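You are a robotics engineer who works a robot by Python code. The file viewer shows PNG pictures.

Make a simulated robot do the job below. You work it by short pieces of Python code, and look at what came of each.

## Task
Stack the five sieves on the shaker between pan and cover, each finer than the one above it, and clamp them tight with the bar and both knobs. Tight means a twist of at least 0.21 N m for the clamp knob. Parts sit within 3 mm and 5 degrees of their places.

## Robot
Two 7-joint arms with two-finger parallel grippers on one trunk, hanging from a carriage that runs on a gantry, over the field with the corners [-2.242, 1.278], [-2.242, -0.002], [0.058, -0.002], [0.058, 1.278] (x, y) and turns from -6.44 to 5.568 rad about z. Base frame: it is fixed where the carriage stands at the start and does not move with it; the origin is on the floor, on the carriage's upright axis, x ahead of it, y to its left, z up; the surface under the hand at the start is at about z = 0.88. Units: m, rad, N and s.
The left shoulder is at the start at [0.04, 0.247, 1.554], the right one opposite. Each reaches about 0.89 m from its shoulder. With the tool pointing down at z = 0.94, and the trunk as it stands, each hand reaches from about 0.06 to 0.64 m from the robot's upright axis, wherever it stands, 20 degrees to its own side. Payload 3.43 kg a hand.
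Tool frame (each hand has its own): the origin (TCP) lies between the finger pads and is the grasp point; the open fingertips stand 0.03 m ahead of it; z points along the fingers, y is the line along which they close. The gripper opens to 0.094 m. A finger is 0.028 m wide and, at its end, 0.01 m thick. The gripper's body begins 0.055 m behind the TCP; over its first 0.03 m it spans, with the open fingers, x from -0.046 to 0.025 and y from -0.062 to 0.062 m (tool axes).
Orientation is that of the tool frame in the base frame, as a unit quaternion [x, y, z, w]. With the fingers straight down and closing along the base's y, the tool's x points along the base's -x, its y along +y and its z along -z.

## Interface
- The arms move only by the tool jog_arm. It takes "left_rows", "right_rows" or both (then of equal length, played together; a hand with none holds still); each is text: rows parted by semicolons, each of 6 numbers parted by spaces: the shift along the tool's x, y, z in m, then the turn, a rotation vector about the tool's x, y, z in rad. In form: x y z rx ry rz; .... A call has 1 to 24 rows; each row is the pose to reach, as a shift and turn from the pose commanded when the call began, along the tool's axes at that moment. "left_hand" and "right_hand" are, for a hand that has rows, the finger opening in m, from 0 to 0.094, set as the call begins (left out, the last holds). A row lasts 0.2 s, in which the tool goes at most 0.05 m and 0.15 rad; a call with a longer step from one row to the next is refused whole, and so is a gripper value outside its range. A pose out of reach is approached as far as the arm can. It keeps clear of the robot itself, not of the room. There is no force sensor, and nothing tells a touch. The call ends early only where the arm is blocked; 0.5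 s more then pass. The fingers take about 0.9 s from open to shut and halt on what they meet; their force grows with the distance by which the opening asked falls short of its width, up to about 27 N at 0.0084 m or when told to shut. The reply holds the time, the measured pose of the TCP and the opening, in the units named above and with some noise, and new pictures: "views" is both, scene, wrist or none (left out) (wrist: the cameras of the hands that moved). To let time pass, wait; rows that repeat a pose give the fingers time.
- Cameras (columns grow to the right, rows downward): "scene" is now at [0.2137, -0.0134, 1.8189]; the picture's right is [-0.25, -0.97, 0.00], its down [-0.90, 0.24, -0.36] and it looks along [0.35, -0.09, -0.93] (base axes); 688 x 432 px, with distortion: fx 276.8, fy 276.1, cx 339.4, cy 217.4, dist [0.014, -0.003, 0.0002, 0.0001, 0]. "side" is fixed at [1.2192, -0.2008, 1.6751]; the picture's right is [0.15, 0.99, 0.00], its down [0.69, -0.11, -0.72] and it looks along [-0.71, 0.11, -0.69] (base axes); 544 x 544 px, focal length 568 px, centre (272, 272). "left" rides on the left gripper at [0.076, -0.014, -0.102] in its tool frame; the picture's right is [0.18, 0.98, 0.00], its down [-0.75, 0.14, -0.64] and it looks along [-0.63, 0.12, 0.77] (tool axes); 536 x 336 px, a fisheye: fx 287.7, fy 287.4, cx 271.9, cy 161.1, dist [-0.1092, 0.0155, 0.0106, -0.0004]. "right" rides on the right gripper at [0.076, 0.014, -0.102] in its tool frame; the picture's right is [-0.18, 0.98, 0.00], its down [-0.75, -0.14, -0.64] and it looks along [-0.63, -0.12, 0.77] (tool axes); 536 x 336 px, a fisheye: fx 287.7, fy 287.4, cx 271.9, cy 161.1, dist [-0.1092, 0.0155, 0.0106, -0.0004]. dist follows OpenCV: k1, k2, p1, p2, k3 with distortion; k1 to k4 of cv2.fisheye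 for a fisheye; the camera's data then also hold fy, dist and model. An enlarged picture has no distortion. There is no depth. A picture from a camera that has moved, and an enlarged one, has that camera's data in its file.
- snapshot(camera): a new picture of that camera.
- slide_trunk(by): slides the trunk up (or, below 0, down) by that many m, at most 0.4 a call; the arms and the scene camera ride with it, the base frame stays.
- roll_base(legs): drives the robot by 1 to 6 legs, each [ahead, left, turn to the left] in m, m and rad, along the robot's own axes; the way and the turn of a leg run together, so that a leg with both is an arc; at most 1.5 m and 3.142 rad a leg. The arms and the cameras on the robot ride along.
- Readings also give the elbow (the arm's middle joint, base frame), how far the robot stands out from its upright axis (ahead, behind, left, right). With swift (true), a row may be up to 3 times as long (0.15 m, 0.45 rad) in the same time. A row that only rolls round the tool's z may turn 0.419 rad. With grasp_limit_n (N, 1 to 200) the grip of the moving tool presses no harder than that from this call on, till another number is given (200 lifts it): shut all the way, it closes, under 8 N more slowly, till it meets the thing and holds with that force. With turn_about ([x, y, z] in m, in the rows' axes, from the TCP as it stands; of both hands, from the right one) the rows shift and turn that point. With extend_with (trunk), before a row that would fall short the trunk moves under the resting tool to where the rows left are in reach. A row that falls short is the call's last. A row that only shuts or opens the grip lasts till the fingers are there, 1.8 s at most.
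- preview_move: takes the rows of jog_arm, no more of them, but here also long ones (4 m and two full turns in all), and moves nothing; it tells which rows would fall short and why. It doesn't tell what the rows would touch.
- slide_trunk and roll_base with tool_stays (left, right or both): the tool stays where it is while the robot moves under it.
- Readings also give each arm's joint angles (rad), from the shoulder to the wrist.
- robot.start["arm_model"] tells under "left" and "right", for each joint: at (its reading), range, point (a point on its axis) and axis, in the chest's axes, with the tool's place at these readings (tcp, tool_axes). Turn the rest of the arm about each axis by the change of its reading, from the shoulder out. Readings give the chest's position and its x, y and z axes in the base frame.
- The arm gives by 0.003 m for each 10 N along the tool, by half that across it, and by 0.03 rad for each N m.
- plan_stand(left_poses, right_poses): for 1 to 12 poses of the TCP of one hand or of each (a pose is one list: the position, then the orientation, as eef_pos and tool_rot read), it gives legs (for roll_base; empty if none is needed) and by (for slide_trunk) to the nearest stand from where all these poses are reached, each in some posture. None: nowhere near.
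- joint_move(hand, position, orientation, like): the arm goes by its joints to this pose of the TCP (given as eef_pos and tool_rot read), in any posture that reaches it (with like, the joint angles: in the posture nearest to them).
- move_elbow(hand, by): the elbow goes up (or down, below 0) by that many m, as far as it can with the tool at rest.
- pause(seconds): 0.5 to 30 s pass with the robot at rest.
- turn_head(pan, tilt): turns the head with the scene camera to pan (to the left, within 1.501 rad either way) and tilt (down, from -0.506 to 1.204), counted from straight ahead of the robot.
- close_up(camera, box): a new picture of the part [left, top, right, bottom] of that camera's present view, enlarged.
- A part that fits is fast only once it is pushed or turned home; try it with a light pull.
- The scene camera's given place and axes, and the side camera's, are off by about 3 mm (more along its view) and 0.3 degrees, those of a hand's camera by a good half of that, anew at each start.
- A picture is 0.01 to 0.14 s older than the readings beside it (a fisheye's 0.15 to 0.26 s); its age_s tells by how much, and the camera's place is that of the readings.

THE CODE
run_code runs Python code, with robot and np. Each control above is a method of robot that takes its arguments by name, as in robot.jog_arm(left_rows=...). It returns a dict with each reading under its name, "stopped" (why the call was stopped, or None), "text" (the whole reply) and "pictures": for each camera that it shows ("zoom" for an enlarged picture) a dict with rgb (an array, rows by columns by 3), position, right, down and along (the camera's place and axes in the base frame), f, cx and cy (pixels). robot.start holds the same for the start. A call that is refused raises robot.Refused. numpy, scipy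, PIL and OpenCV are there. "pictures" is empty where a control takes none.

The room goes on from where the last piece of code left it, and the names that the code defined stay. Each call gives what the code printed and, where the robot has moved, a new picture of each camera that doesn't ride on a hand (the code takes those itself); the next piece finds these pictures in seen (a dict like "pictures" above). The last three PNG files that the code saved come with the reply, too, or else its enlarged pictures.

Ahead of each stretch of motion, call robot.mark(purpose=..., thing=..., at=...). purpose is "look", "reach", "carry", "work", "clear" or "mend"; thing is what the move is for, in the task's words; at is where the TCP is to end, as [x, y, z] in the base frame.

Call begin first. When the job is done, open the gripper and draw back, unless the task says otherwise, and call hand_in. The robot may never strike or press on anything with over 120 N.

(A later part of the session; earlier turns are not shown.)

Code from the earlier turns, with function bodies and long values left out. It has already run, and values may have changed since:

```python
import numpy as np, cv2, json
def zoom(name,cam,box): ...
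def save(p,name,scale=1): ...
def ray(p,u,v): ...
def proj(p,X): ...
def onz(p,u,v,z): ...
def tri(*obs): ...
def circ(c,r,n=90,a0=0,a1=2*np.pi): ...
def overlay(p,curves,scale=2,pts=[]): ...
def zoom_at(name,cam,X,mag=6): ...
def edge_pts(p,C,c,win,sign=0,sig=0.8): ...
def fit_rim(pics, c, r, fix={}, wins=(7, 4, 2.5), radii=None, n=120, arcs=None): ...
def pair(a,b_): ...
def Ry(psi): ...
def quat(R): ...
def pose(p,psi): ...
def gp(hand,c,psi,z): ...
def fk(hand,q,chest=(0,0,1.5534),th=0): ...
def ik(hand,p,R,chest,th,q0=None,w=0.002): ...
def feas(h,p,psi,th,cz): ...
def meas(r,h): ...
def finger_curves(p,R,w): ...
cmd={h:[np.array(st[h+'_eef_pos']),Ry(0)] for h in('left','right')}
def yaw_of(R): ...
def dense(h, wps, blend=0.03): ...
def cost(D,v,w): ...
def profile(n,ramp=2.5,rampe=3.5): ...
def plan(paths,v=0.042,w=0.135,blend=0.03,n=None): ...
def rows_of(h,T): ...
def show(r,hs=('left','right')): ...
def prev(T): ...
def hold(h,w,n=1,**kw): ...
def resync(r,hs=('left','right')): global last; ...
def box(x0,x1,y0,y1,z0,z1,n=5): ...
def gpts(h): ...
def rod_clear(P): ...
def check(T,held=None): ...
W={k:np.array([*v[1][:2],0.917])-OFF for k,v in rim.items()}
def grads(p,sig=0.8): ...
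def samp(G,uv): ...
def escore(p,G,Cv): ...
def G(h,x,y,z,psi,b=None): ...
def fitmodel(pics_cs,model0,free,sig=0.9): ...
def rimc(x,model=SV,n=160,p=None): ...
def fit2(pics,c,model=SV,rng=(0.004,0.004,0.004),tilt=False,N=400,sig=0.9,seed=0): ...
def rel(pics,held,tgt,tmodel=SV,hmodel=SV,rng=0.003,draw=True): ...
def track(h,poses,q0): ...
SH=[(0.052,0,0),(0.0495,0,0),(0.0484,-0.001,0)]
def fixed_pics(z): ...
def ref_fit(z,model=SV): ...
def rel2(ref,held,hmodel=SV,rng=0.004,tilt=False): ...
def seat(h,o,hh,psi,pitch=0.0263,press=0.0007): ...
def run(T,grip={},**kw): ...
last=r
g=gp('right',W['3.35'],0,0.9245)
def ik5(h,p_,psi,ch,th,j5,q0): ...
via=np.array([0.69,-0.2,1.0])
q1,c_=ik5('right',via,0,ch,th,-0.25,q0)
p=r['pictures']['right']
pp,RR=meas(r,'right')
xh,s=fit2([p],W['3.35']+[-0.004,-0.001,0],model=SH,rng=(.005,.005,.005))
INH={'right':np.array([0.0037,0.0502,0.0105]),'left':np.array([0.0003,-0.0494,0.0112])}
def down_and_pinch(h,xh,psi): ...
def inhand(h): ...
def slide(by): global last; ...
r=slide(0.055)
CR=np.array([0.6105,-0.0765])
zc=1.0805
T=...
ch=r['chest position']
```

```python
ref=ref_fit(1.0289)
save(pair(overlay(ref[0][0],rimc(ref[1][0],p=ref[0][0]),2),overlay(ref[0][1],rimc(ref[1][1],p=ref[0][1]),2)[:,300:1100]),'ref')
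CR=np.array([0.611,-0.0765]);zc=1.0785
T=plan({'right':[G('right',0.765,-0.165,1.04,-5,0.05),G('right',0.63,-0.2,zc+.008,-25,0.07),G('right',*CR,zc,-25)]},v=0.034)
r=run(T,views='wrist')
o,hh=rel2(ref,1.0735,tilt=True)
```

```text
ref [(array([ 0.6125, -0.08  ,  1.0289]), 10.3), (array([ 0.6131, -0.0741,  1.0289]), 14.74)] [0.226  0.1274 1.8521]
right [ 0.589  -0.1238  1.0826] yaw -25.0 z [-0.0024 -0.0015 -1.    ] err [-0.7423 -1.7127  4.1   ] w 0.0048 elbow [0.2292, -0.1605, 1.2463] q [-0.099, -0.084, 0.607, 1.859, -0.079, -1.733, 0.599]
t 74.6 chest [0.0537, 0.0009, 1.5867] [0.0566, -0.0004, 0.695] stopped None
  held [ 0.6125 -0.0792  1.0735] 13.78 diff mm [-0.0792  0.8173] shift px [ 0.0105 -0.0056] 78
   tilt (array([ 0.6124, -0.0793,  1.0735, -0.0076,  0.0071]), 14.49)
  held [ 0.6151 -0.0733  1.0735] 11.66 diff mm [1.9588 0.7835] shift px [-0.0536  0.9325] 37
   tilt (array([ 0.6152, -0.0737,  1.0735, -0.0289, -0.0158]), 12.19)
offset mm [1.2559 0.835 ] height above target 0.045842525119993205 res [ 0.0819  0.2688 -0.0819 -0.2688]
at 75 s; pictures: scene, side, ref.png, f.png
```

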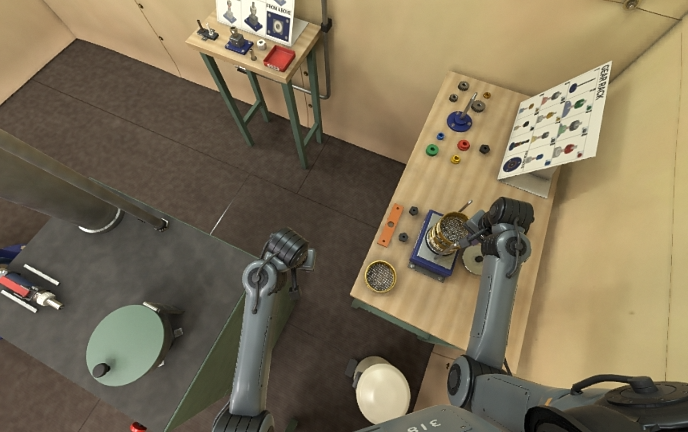

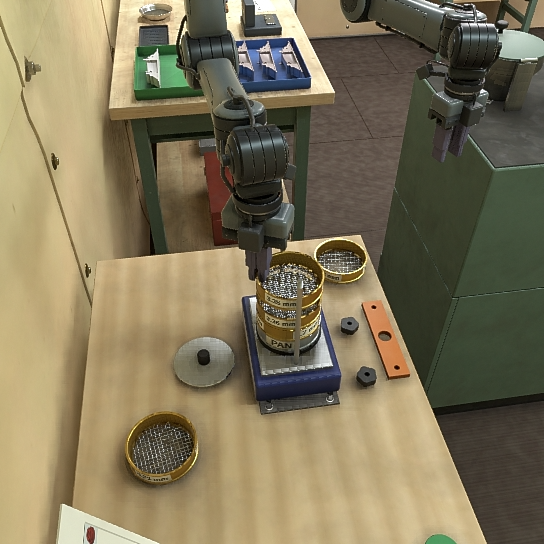

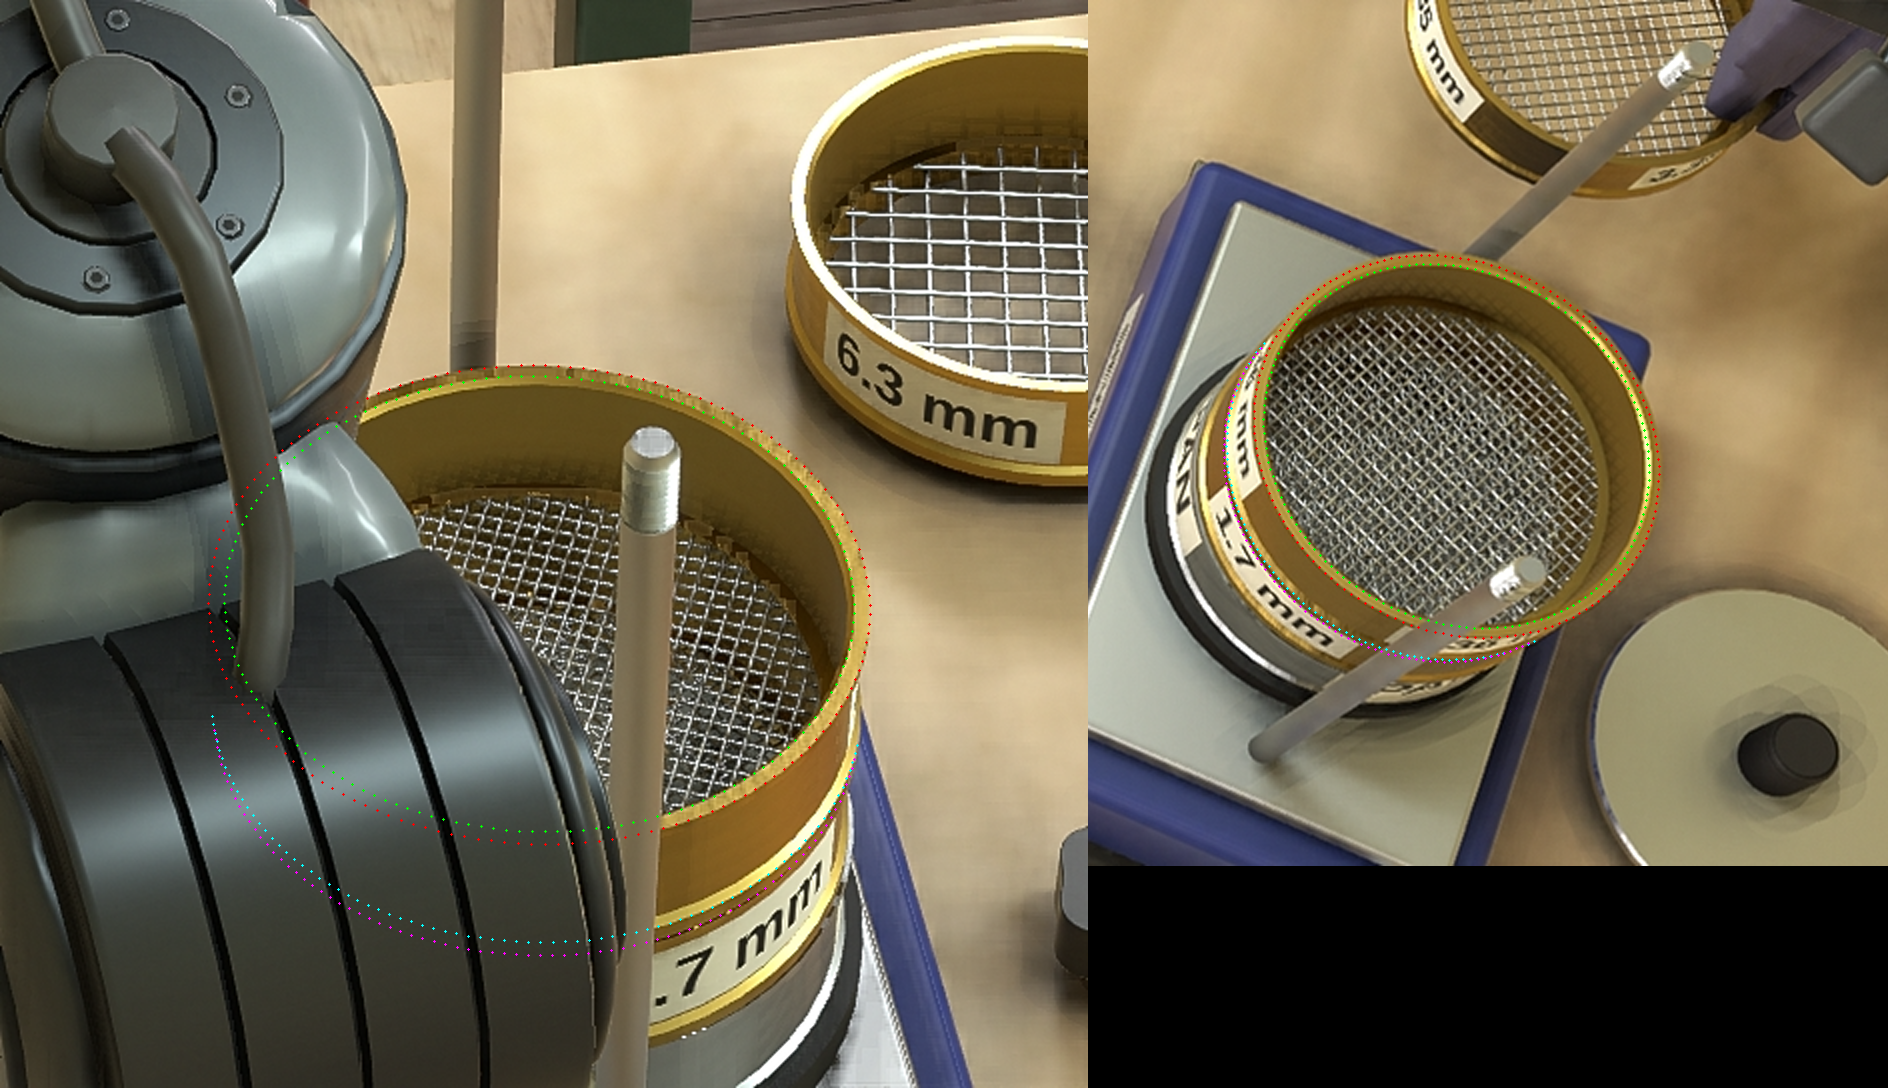

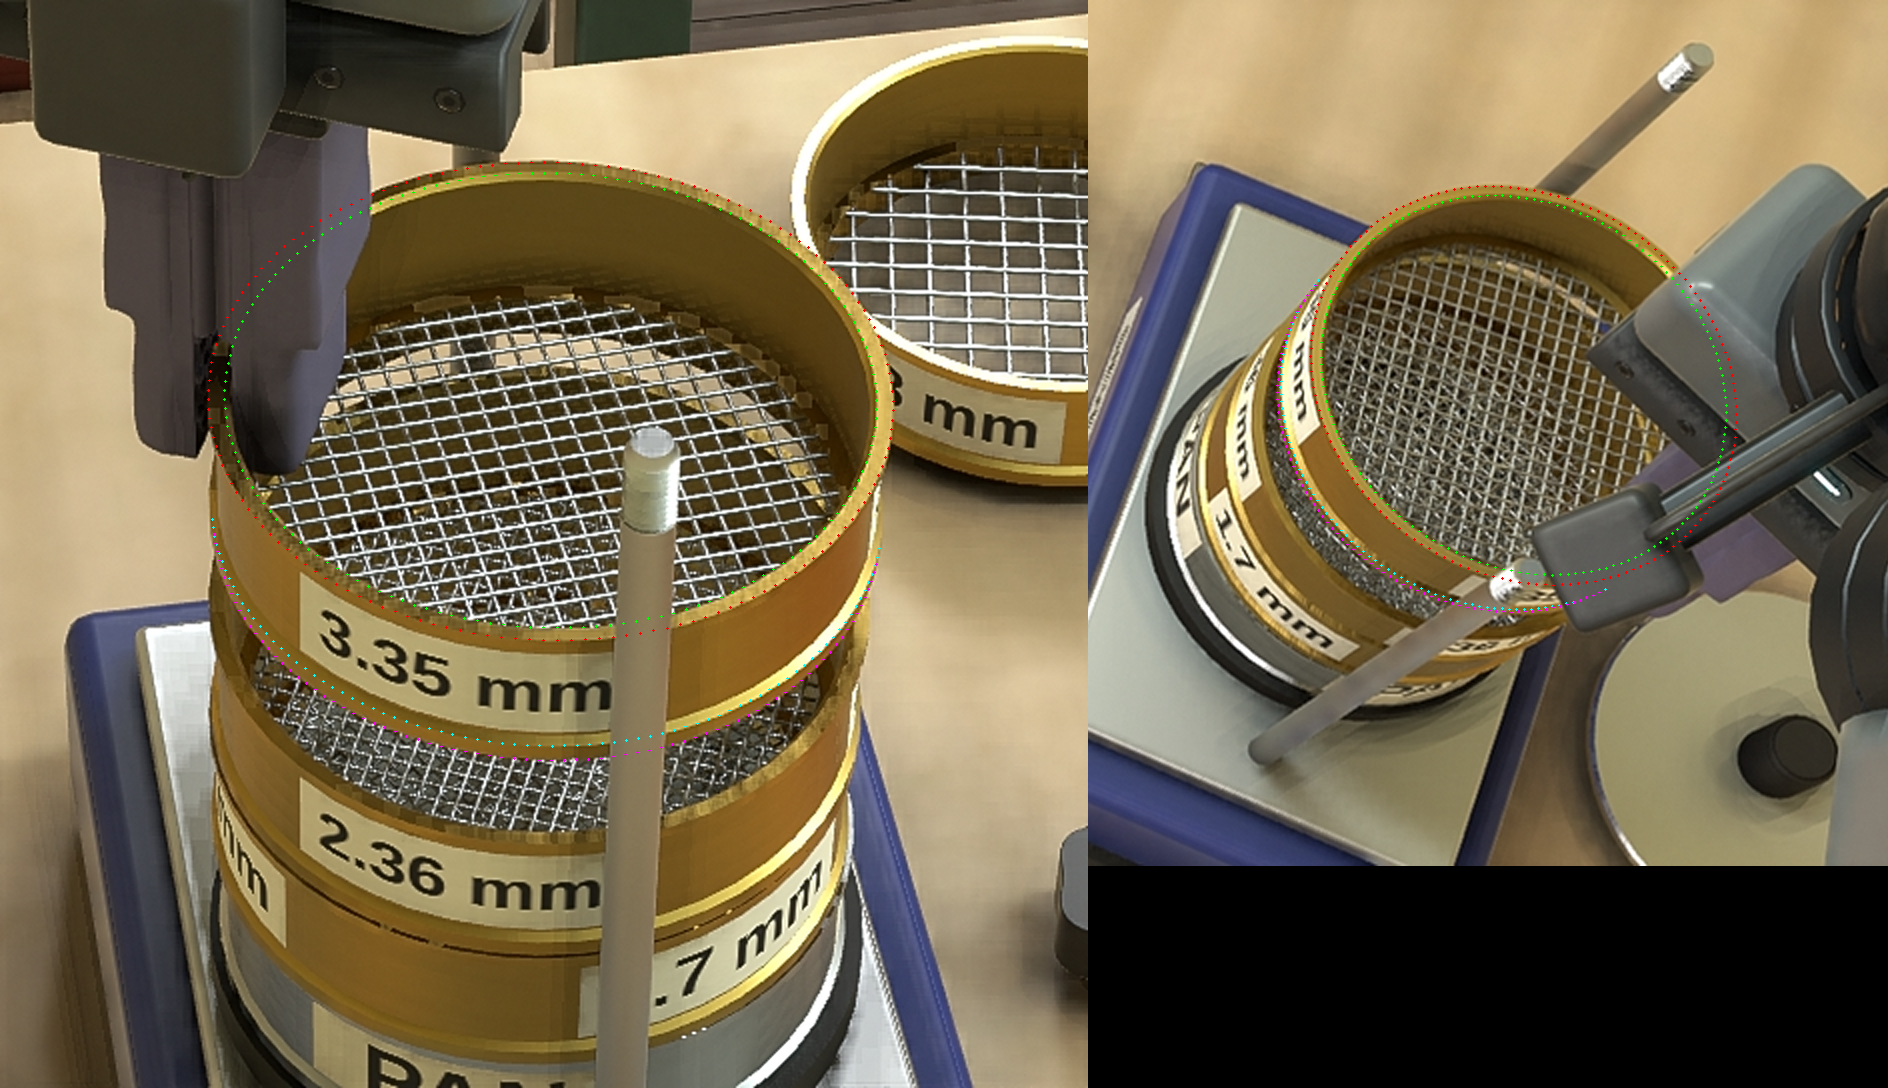

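```python
r=seat('right',o-[0,0.0005],hh,-25,pitch=0.0261)
o2,h2=rel2(ref,1.055,rng=0.002,tilt=True)
```

```text
right [ 0.5874 -0.1232  1.0625] yaw -24.7 z [-0.0024 -0.0015 -1.    ] err [-1.0864 -0.7777  4.4425] w 0.0048 elbow [0.2268, -0.1623, 1.2494] q [-0.106, -0.084, 0.604, 1.808, -0.077, -1.676, 0.6]
t 76.2 chest [0.0537, 0.0008, 1.5867] [0.0566, -0.0004, 0.695] stopped None
  held [ 0.6128 -0.079   1.055 ] 13.75 diff mm [0.2545 0.988 ] shift px [-0.0007 -0.0012] 68
   tilt (array([ 0.6128, -0.0791,  1.055 , -0.0031,  0.0035]), 13.93)
  held [ 0.6137 -0.0726  1.055 ] 11.59 diff mm [0.5275 1.4822] shift px [-0.1916  0.7833] 27
   tilt (array([ 0.614 , -0.0729,  1.055 , -0.0355, -0.0147]), 11.94)
offset mm [0.4097 1.2372] height above target 0.026176227138834163 res [ 0.0807  0.2642 -0.0807 -0.2642]
at 76 s; pictures: scene, side, f.png
```

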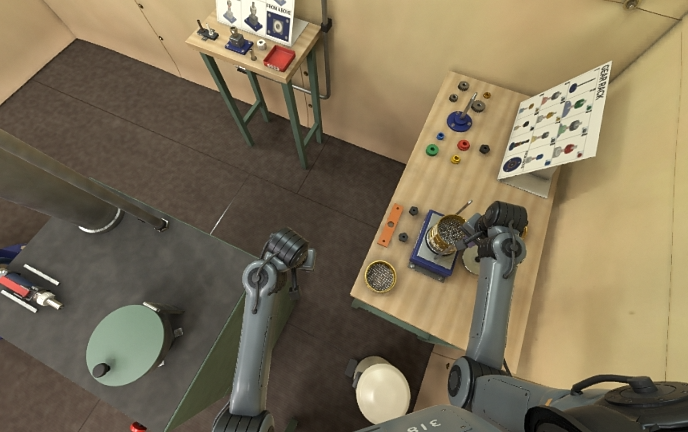

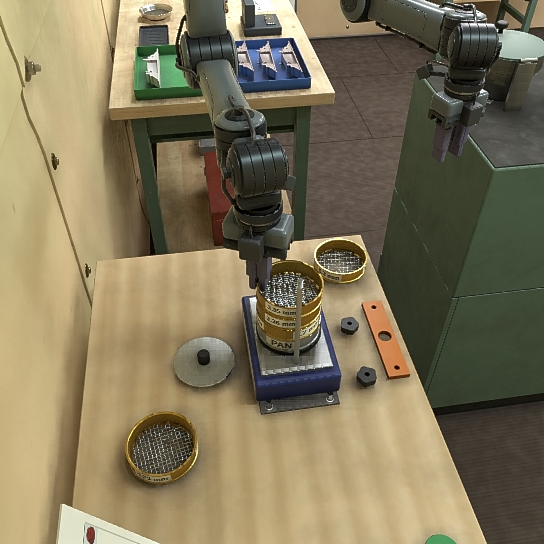

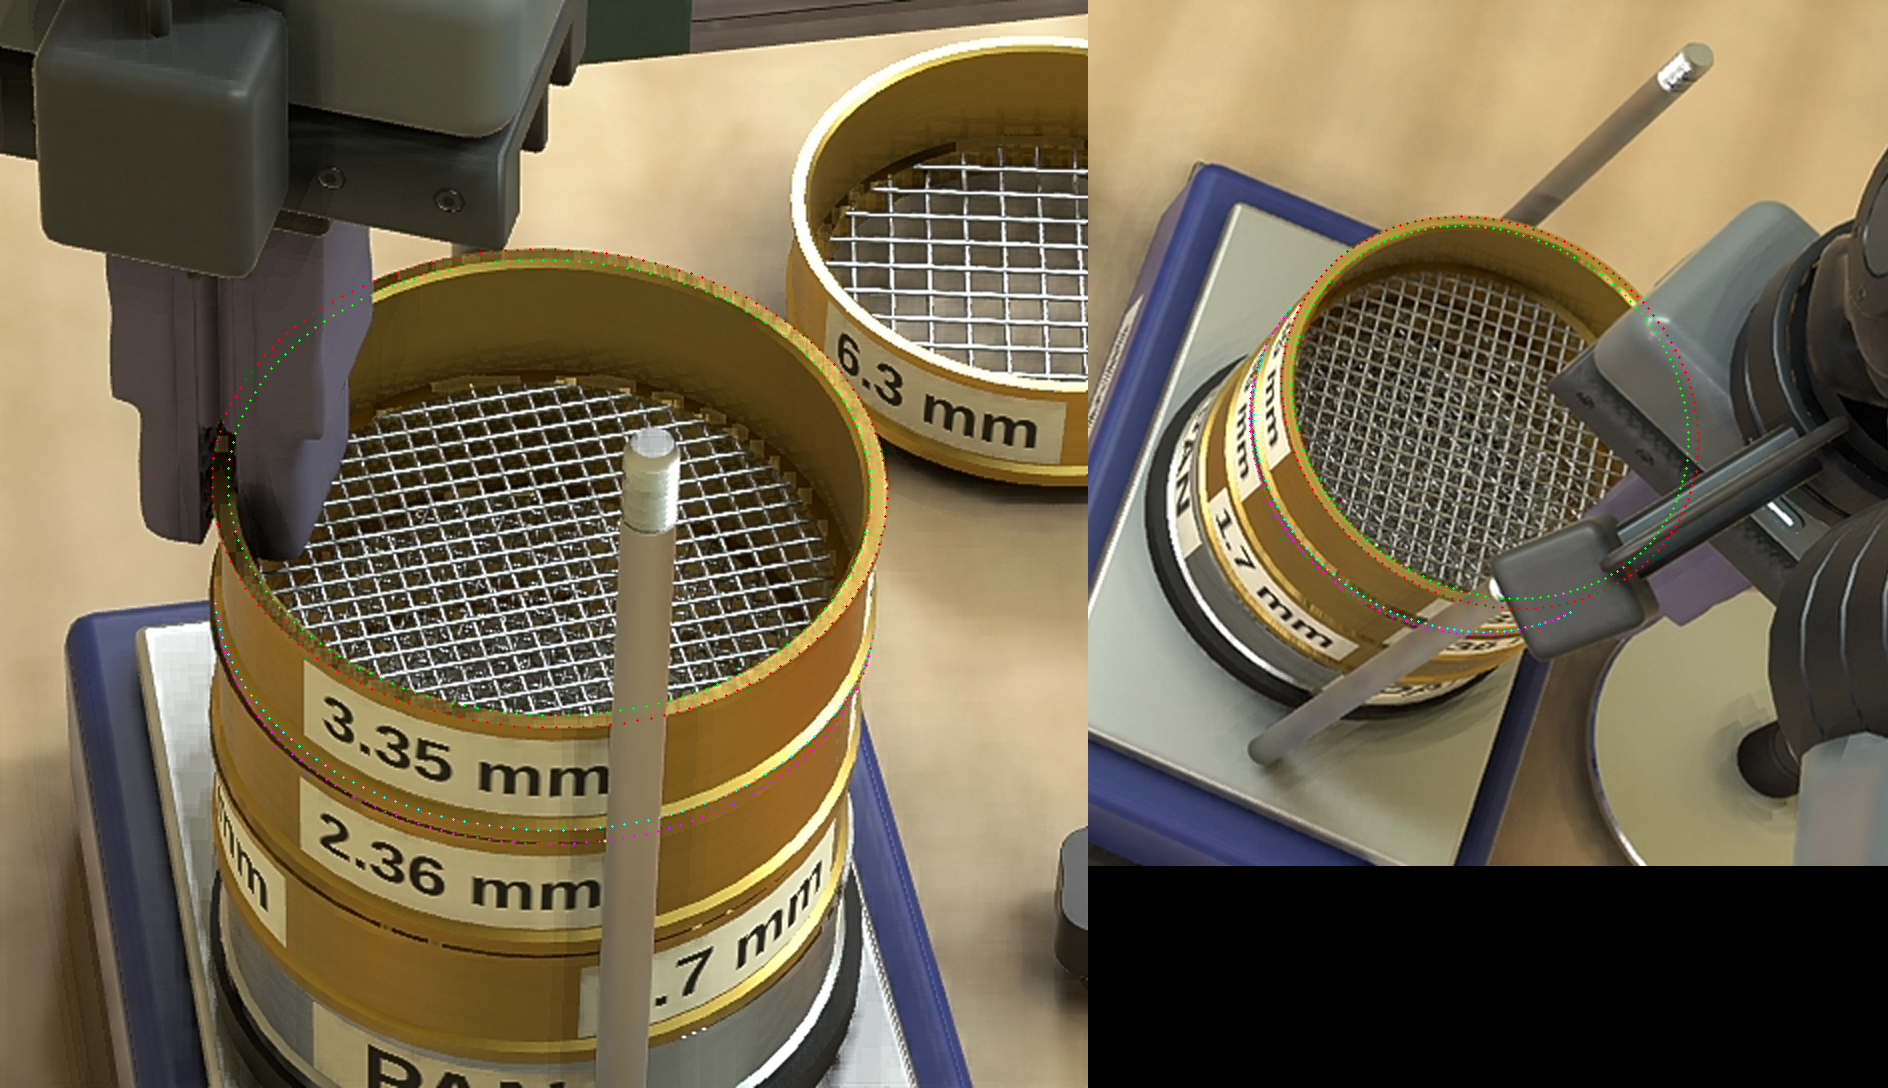

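```python
robot.mark(purpose='clear',thing='3.35 mm sieve',at=[float(v) for v in cmd['right'][0]+[0,0,0.042]])
hold('right',0.024,quiet=True)
bias=np.array([0.0012,0.0012,-0.003])
g=gp('right',W['4.75'],-75,0.925)+bias
up=cmd['right'][0]+[0,0,0.04]
T=plan({'right':[(up,-25,0.016),(np.array([0.64,-0.215,1.07]),-45,0.05),(g+[0,0,0.06],-75,0.025),(g+[0,0,0.03],-75)]});check(T);prev(T)
T2={'right':np.vstack([T['right'],np.r_[g,-75]])};prev(T2)
for q_,e,P in track('right',[(t[:3],t[3],last['chest position'],0.697) for t in T2['right']],last['right_joint angles'])[::-3]: print('  ->',q_,round(e,4),P[3],P[4])
```

```text
right gripper-rod 0.031
{'right': 11} every row is in reach
{'right': 12} every row is in reach
  -> [ 0.3472  0.4264  0.9614  0.5303  0.1169 -1.0675  0.8818] 0.0 [ 0.4379 -0.2117  1.3127] [ 0.662  -0.2774  1.1498]
  -> [ 0.2599  0.3119  0.9619  0.913   0.1605 -1.3108  0.8497] 0.0 [ 0.4    -0.1977  1.2873] [ 0.6554 -0.2716  1.1853]
  -> [ 0.0774  0.0946  0.8706  1.4697  0.0786 -1.5918  0.7047] 0.0 [ 0.3134 -0.1755  1.2543] [ 0.5926 -0.2256  1.229 ]
  -> [-0.0566 -0.0559  0.6953  1.8221 -0.0386 -1.7427  0.6055] 0.0 [ 0.2467 -0.16    1.2465] [ 0.5309 -0.1602  1.2642]
at 77 s; pictures: scene, side
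```

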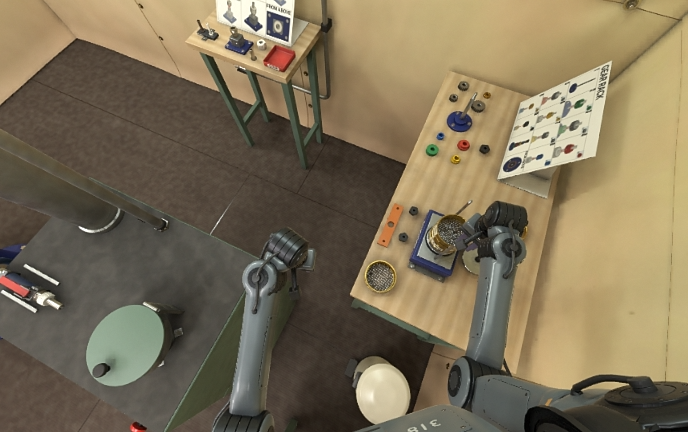

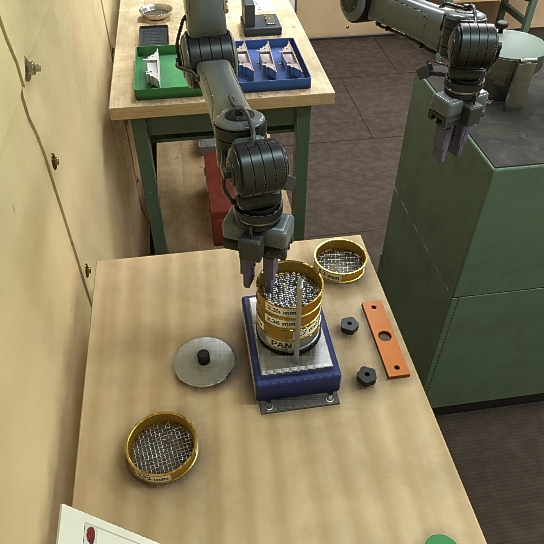

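```python
robot.mark(purpose='reach',thing='4.75 mm sieve',at=[float(v) for v in g])
T=plan({'right':[(up+[0,0,0.004],-25,0.014),(np.array([0.635,-0.21,1.088]),-45,0.05),(g+[0,0,0.06],-75,0.025),(g+[0,0,0.03],-75)]},v=0.04);check(T);print(T['right'][:5])
r=run(T,{'right':0.032},views='wrist')
p=r['pictures']['right'];pp,RR=meas(r,'right')
xh,s=fit2([p],W['4.75']+RR@[0.004,0,0],model=SH,rng=(.005,.005,.005));print(xh,s,RR.T@(xh-pp))
save(overlay(p,rimc(xh,SH),2),'w')
```

```text
right gripper-rod 0.030
[[  0.5885  -0.1224   1.0654 -25.    ]
 [  0.5885  -0.1224   1.0875 -25.    ]
 [  0.6014  -0.1467   1.0982 -30.5346]
 [  0.618   -0.1776   1.0927 -37.6524]
 [  0.6359  -0.2063   1.0818 -44.7702]]
right [ 0.7227 -0.3067  0.9545] yaw -75.0 z [-0.004 -0.002 -1.   ] err [-1.6149 -0.9072  2.5   ] w 0.0318 elbow [0.41, -0.2005, 1.2936] q [0.29, 0.34, 0.972, 0.792, 0.178, -1.232, 0.829]
t 79.9 chest [0.0537, 0.0008, 1.5867] [0.0566, -0.0004, 0.695] stopped None
[ 0.7707 -0.2921  0.9119] 10.35 [0.0017 0.0503 0.0424]
at 80 s; pictures: scene, side, w.png
```

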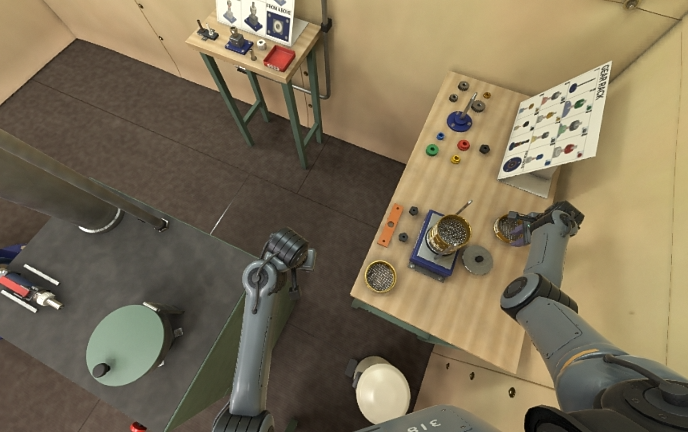

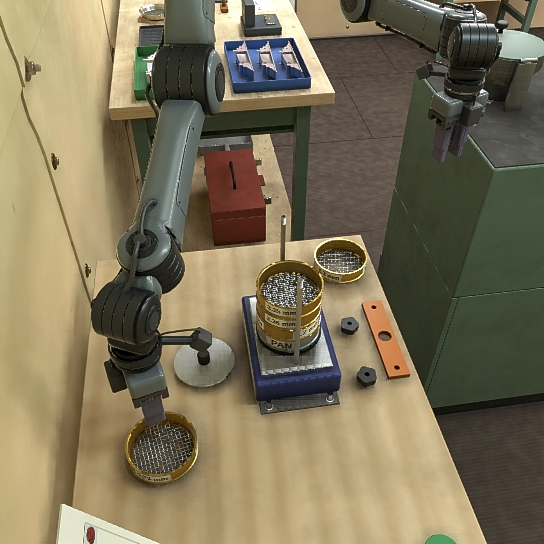

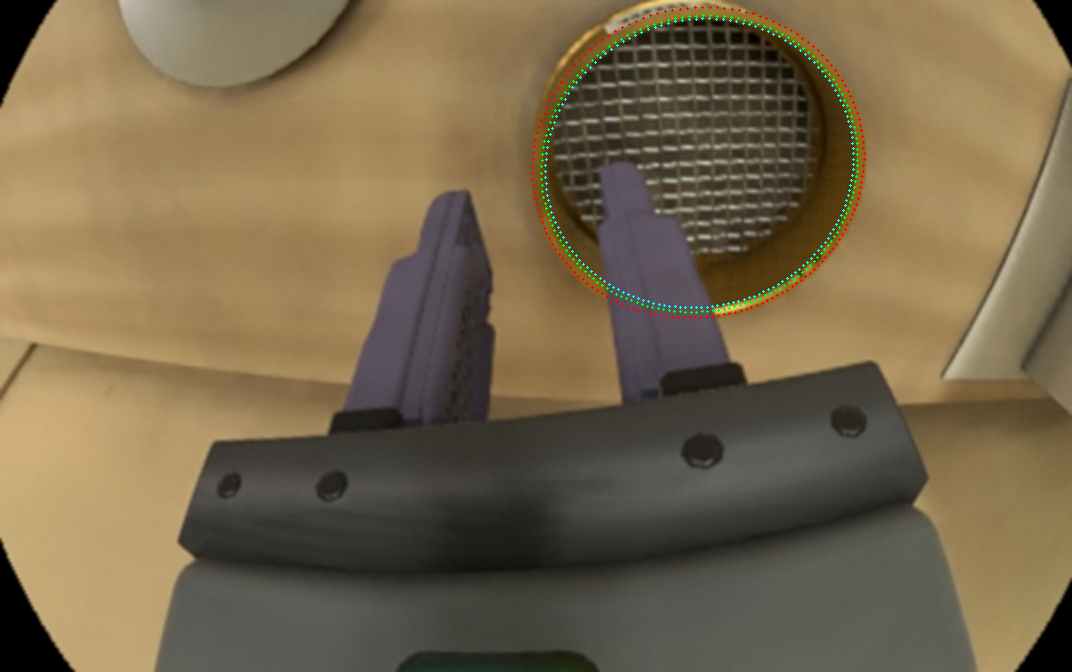

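```python
xh[2]=0.9132
down_and_pinch('right',xh,-75)
robot.mark(purpose='carry',thing='4.75 mm sieve',at=[float(v) for v in gp('right',CR,-25,1.089)])
r=slide(0.034);inhand('right')
CR=np.array([0.6097,-0.0768]);zc=1.1035
T=plan({'right':[G('right',0.64,-0.215,zc+.008,-30,0.08),G('right',*CR,zc,-25)]},v=0.034)
check(T,'right');prev(T);print(T['right'].T)
for q_,e,P in track('right',[(t[:3],t[3],r['chest position'],0.697) for t in T['right']],r['right_joint angles'])[::3]: print('  ->',q_,round(e,4),P[3],P[4])
```

```text
to [ 0.7248 -0.3077  0.9214] [ 0.0005 -0.0019 -0.0306]
right [ 0.7233 -0.3083  0.9274] yaw -75.0 z [-0.0024 -0.0032 -1.    ] err [-1.5254 -0.573   5.9765] w 0.0044 elbow [0.4343, -0.2089, 1.3126] q [0.342, 0.415, 0.977, 0.564, 0.148, -1.087, 0.845]
t 82.0 chest [0.0537, 0.0008, 1.5867] [0.0566, -0.0004, 0.695] stopped None
left [0.3129 0.288  1.1212] yaw 19.3 z [-0.0007  0.0039 -1.    ] err [-0.4 -0.4  1.2] w 0.0315 elbow [-0.0274, 0.1981, 1.2836] q [-0.012, -0.098, -0.325, 1.705, -0.583, -1.754, 0.539]
right [ 0.7236 -0.3084  0.9594] yaw -75.0 z [-0.0065 -0.0051 -1.    ] err [-1.2254 -0.673   4.2765] w 0.0044 elbow [0.4348, -0.2129, 1.3434] q [0.333, 0.419, 0.96, 0.564, 0.113, -1.093, 0.887]
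t 83.1 chest [0.0528, 0.0021, 1.6204] [0.0566, -0.0004, 0.695] stopped None
in hand [0.0039 0.0497 0.0121] [-0.0137  0.0093] 11.05 w 0.0044
right gripper-rod 0.044 sieve-rod 0.012
{'right': 13} every row is in reach
[[  0.7213   0.7108   0.6933   0.6758   0.6582   0.6407   0.6242   0.6108
    0.6022   0.5961   0.5919   0.5893   0.5884]
 [ -0.3062  -0.3015  -0.2936  -0.2858  -0.2779  -0.2669  -0.2487  -0.223
   -0.193   -0.1621  -0.14    -0.1268  -0.1224]
 [  0.9601   0.9751   1.       1.0249   1.0498   1.0735   1.0931   1.1049
    1.1076   1.1058   1.1045   1.1038   1.1035]
 [-73.5659 -69.2637 -62.0932 -54.9228 -47.7525 -40.7441 -34.4835 -29.9192
  -27.6037 -26.4583 -25.6481 -25.162  -25.    ]]
  -> [ 0.322   0.4065  0.9629  0.5934  0.1008 -1.1023  0.873 ] 0.0 [ 0.4286 -0.2097  1.3405] [ 0.6575 -0.2783  1.1855]
  -> [ 0.1094  0.169   0.969   1.2345 -0.0348 -1.4352  0.7113] 0.0 [ 0.3354 -0.1897  1.2947] [ 0.6007 -0.2668  1.2255]
  -> [ 0.0151 -0.0107  0.9783  1.6612 -0.2022 -1.6624  0.5219] 0.0 [ 0.2731 -0.1636  1.2817] [ 0.5466 -0.2425  1.276 ]
  -> [-0.0593 -0.0989  0.7717  1.8107 -0.2249 -1.7023  0.6055] 0.0 [ 0.2357 -0.1505  1.2804] [ 0.5195 -0.1732  1.2856]
  -> [-0.0856 -0.0992  0.6528  1.8208 -0.2147 -1.6951  0.6876] 0.0 [ 0.2288 -0.1524  1.2805] [ 0.5133 -0.1416  1.2839]
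at 83 s; pictures: scene, side, w.png
```

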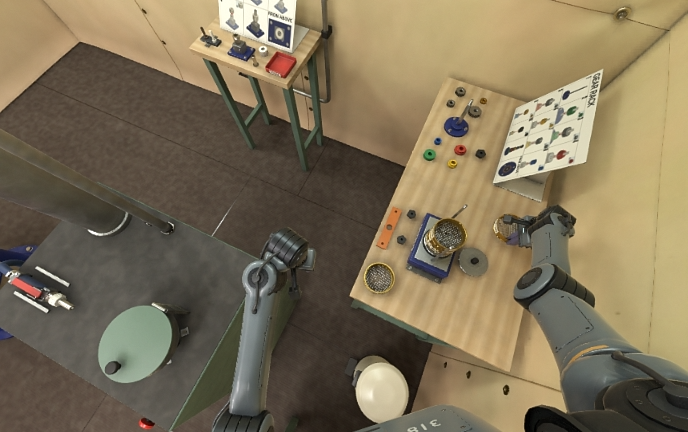

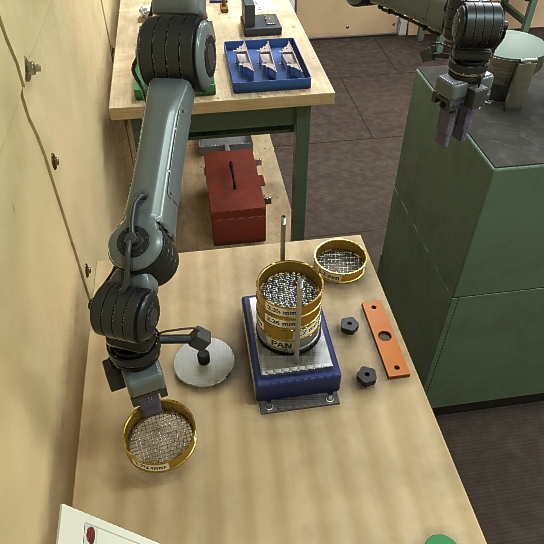

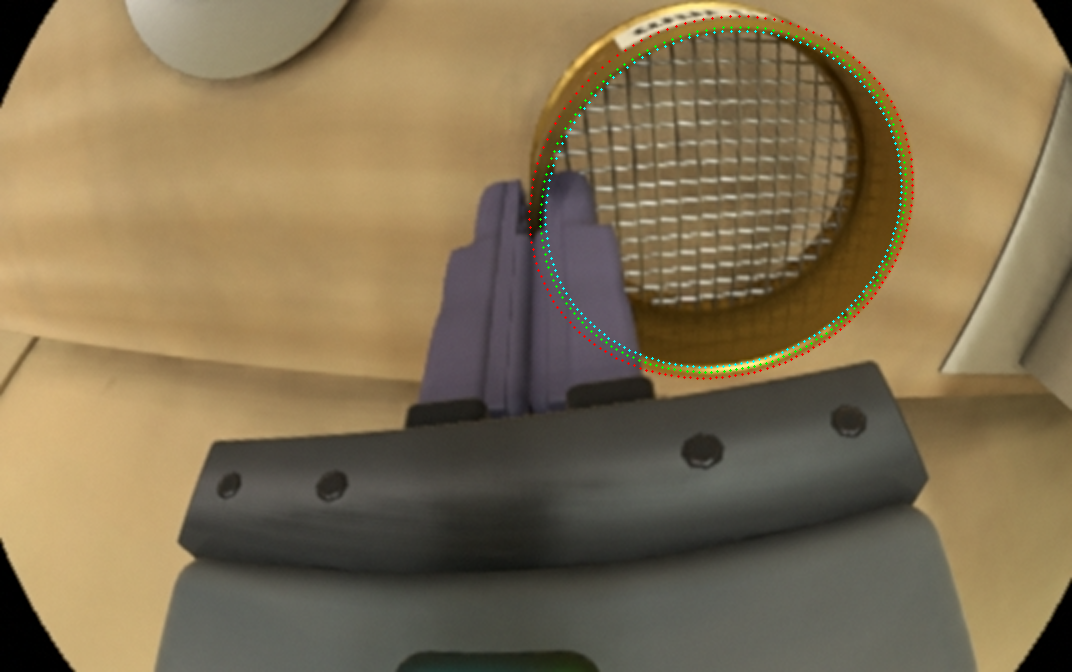

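```python
ref=ref_fit(1.055)
zc=1.105
T=plan({'right':[G('right',0.64,-0.215,zc+.008,-30,0.08),G('right',*CR,zc,-25)]},v=0.034)
r=run(T,views='wrist')
o,hh=rel2(ref,1.0995,tilt=True)
```

```text
ref [(array([ 0.6131, -0.0792,  1.055 ]), 15.26), (array([ 0.6134, -0.0726,  1.055 ]), 14.08)] [0.2261 0.1275 1.886 ]
right [ 0.5874 -0.1261  1.1104] yaw -25.3 z [-0.0048 -0.003  -1.    ] err [-1.0423 -3.7127  5.4   ] w 0.0044 elbow [0.2293, -0.155, 1.2821] q [-0.093, -0.098, 0.644, 1.841, -0.162, -1.714, 0.653]
t 85.9 chest [0.0527, 0.0022, 1.6205] [0.0566, -0.0004, 0.695] stopped None
  held [ 0.6132 -0.0821  1.0995] 13.37 diff mm [ 0.1775 -2.8853] shift px [ 0.0073 -0.0374] 52
   tilt (array([ 0.6132, -0.0821,  1.0995, -0.0061,  0.0085]), 14.6)
  held [ 0.6139 -0.0753  1.0995] 12.09 diff mm [ 0.4976 -2.6939] shift px [-0.1477  0.1828] 38
   tilt (array([ 0.6136, -0.0754,  1.0995, -0.0029, -0.0245]), 12.73)
offset mm [ 0.3812 -2.7856] height above target 0.044655896068184875 res [ 0.0396  0.1319 -0.0396 -0.1319]
at 86 s; pictures: scene, side, f.png
```

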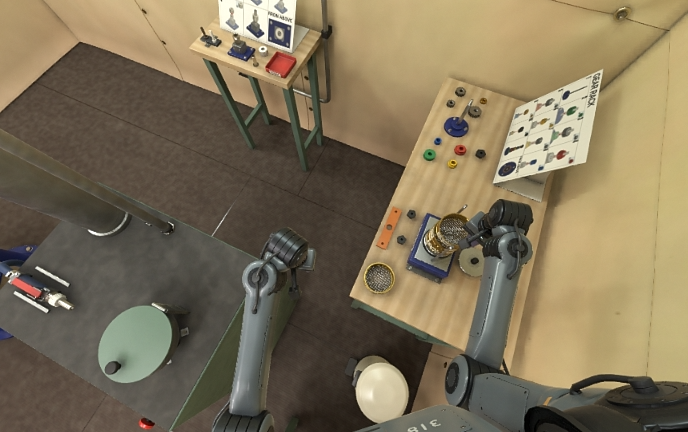

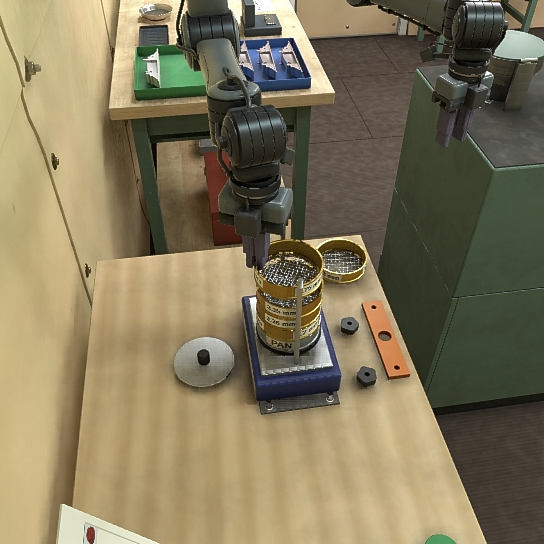

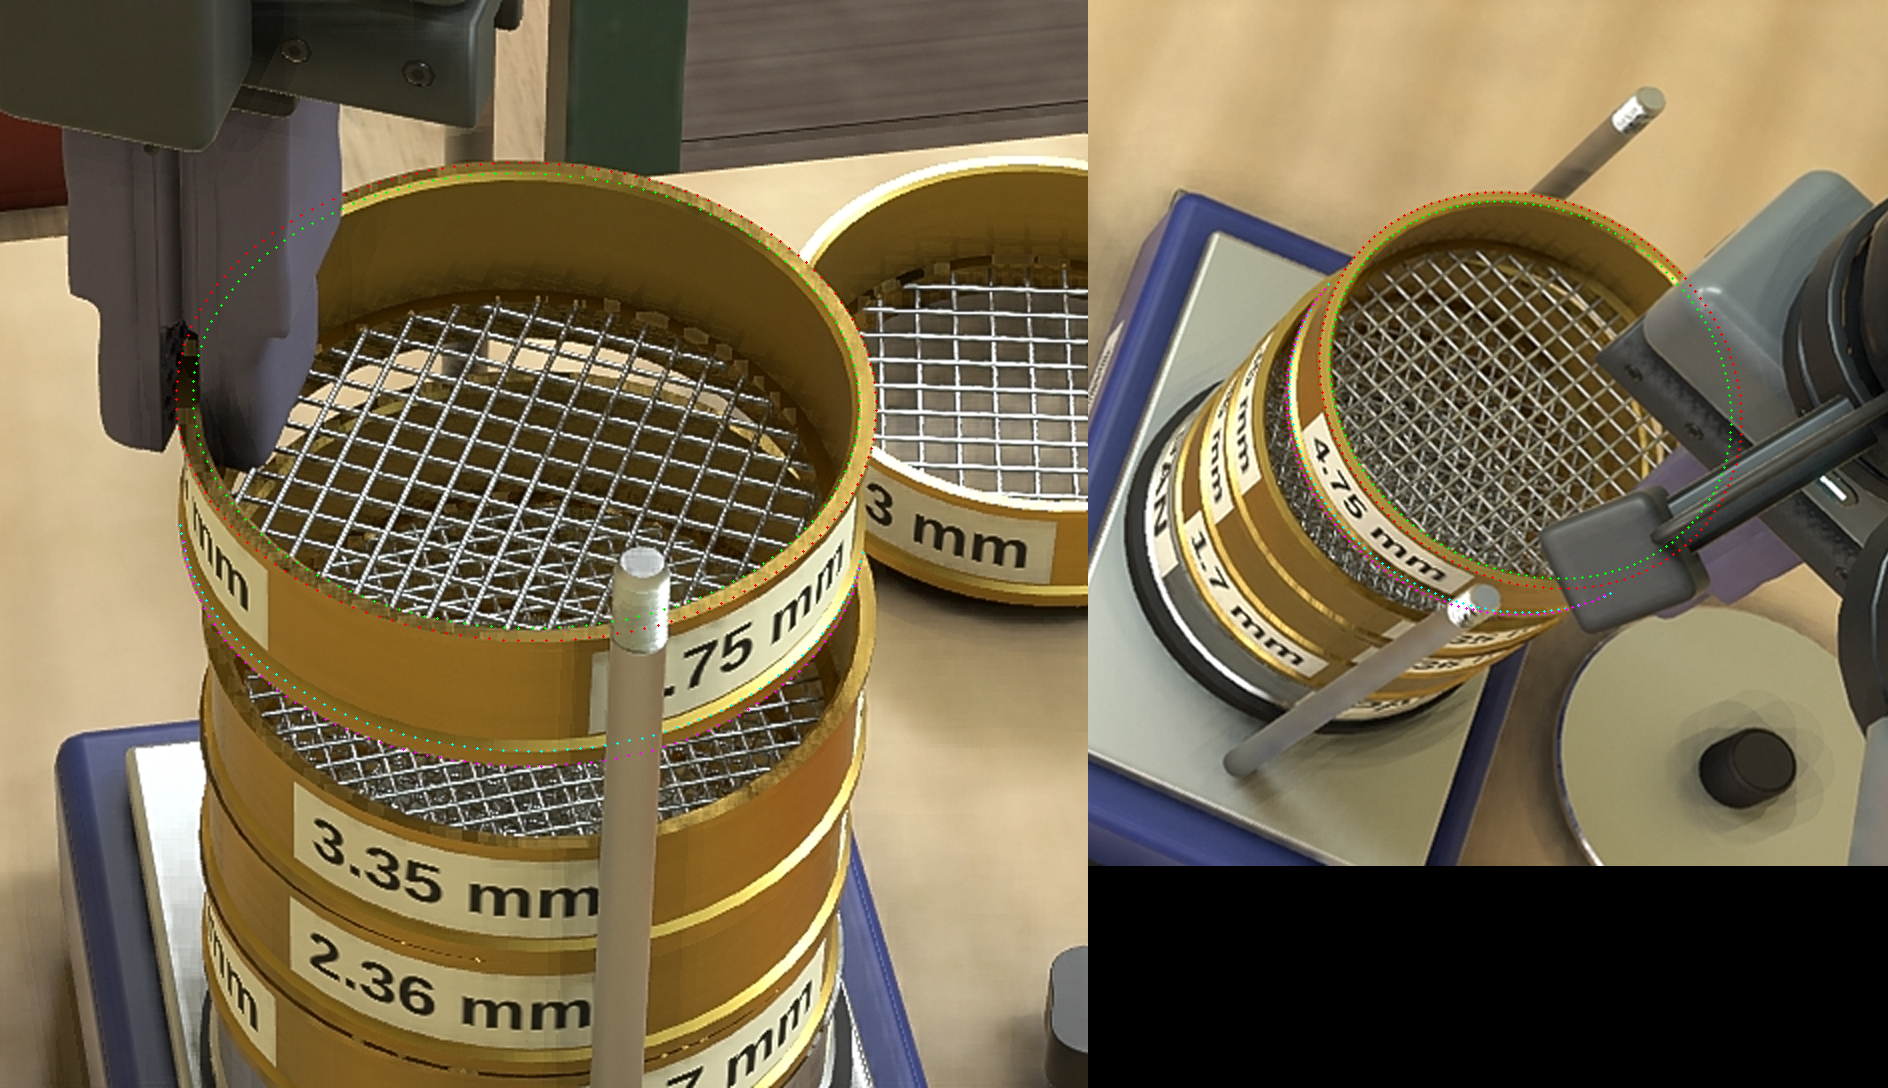

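```python
r=seat('right',np.array([0.0006,-0.0024]),hh,-25,pitch=0.0261)
o2,h2=rel2(ref,1.081,rng=0.002,tilt=True)
```

```text
right [ 0.586  -0.1221  1.0919] yaw -25.4 z [-0.0048 -0.003  -1.    ] err [-1.8423 -2.1127  6.1559] w 0.0044 elbow [0.2244, -0.1568, 1.2794] q [-0.103, -0.091, 0.623, 1.794, -0.157, -1.663, 0.668]
t 87.5 chest [0.0527, 0.0021, 1.6205] [0.0566, -0.0004, 0.695] stopped None
  held [ 0.6116 -0.0775  1.081 ] 13.4 diff mm [-1.4948  1.7057] shift px [ 0.0041 -0.0036] 22
   tilt (array([ 0.6115, -0.0776,  1.081 , -0.0041,  0.0094]), 14.81)
  held [ 0.6128 -0.0716  1.081 ] 11.25 diff mm [-0.6356  1.0328] shift px [-0.3303  0.1559] 20
   tilt (array([ 0.6125, -0.0715,  1.081 , -0.0008, -0.0238]), 11.88)
offset mm [-0.8895  1.3821] height above target 0.026647803815371462 res [-0.0572 -0.1891  0.0572  0.1891]
at 88 s; pictures: scene, side, f.png
```

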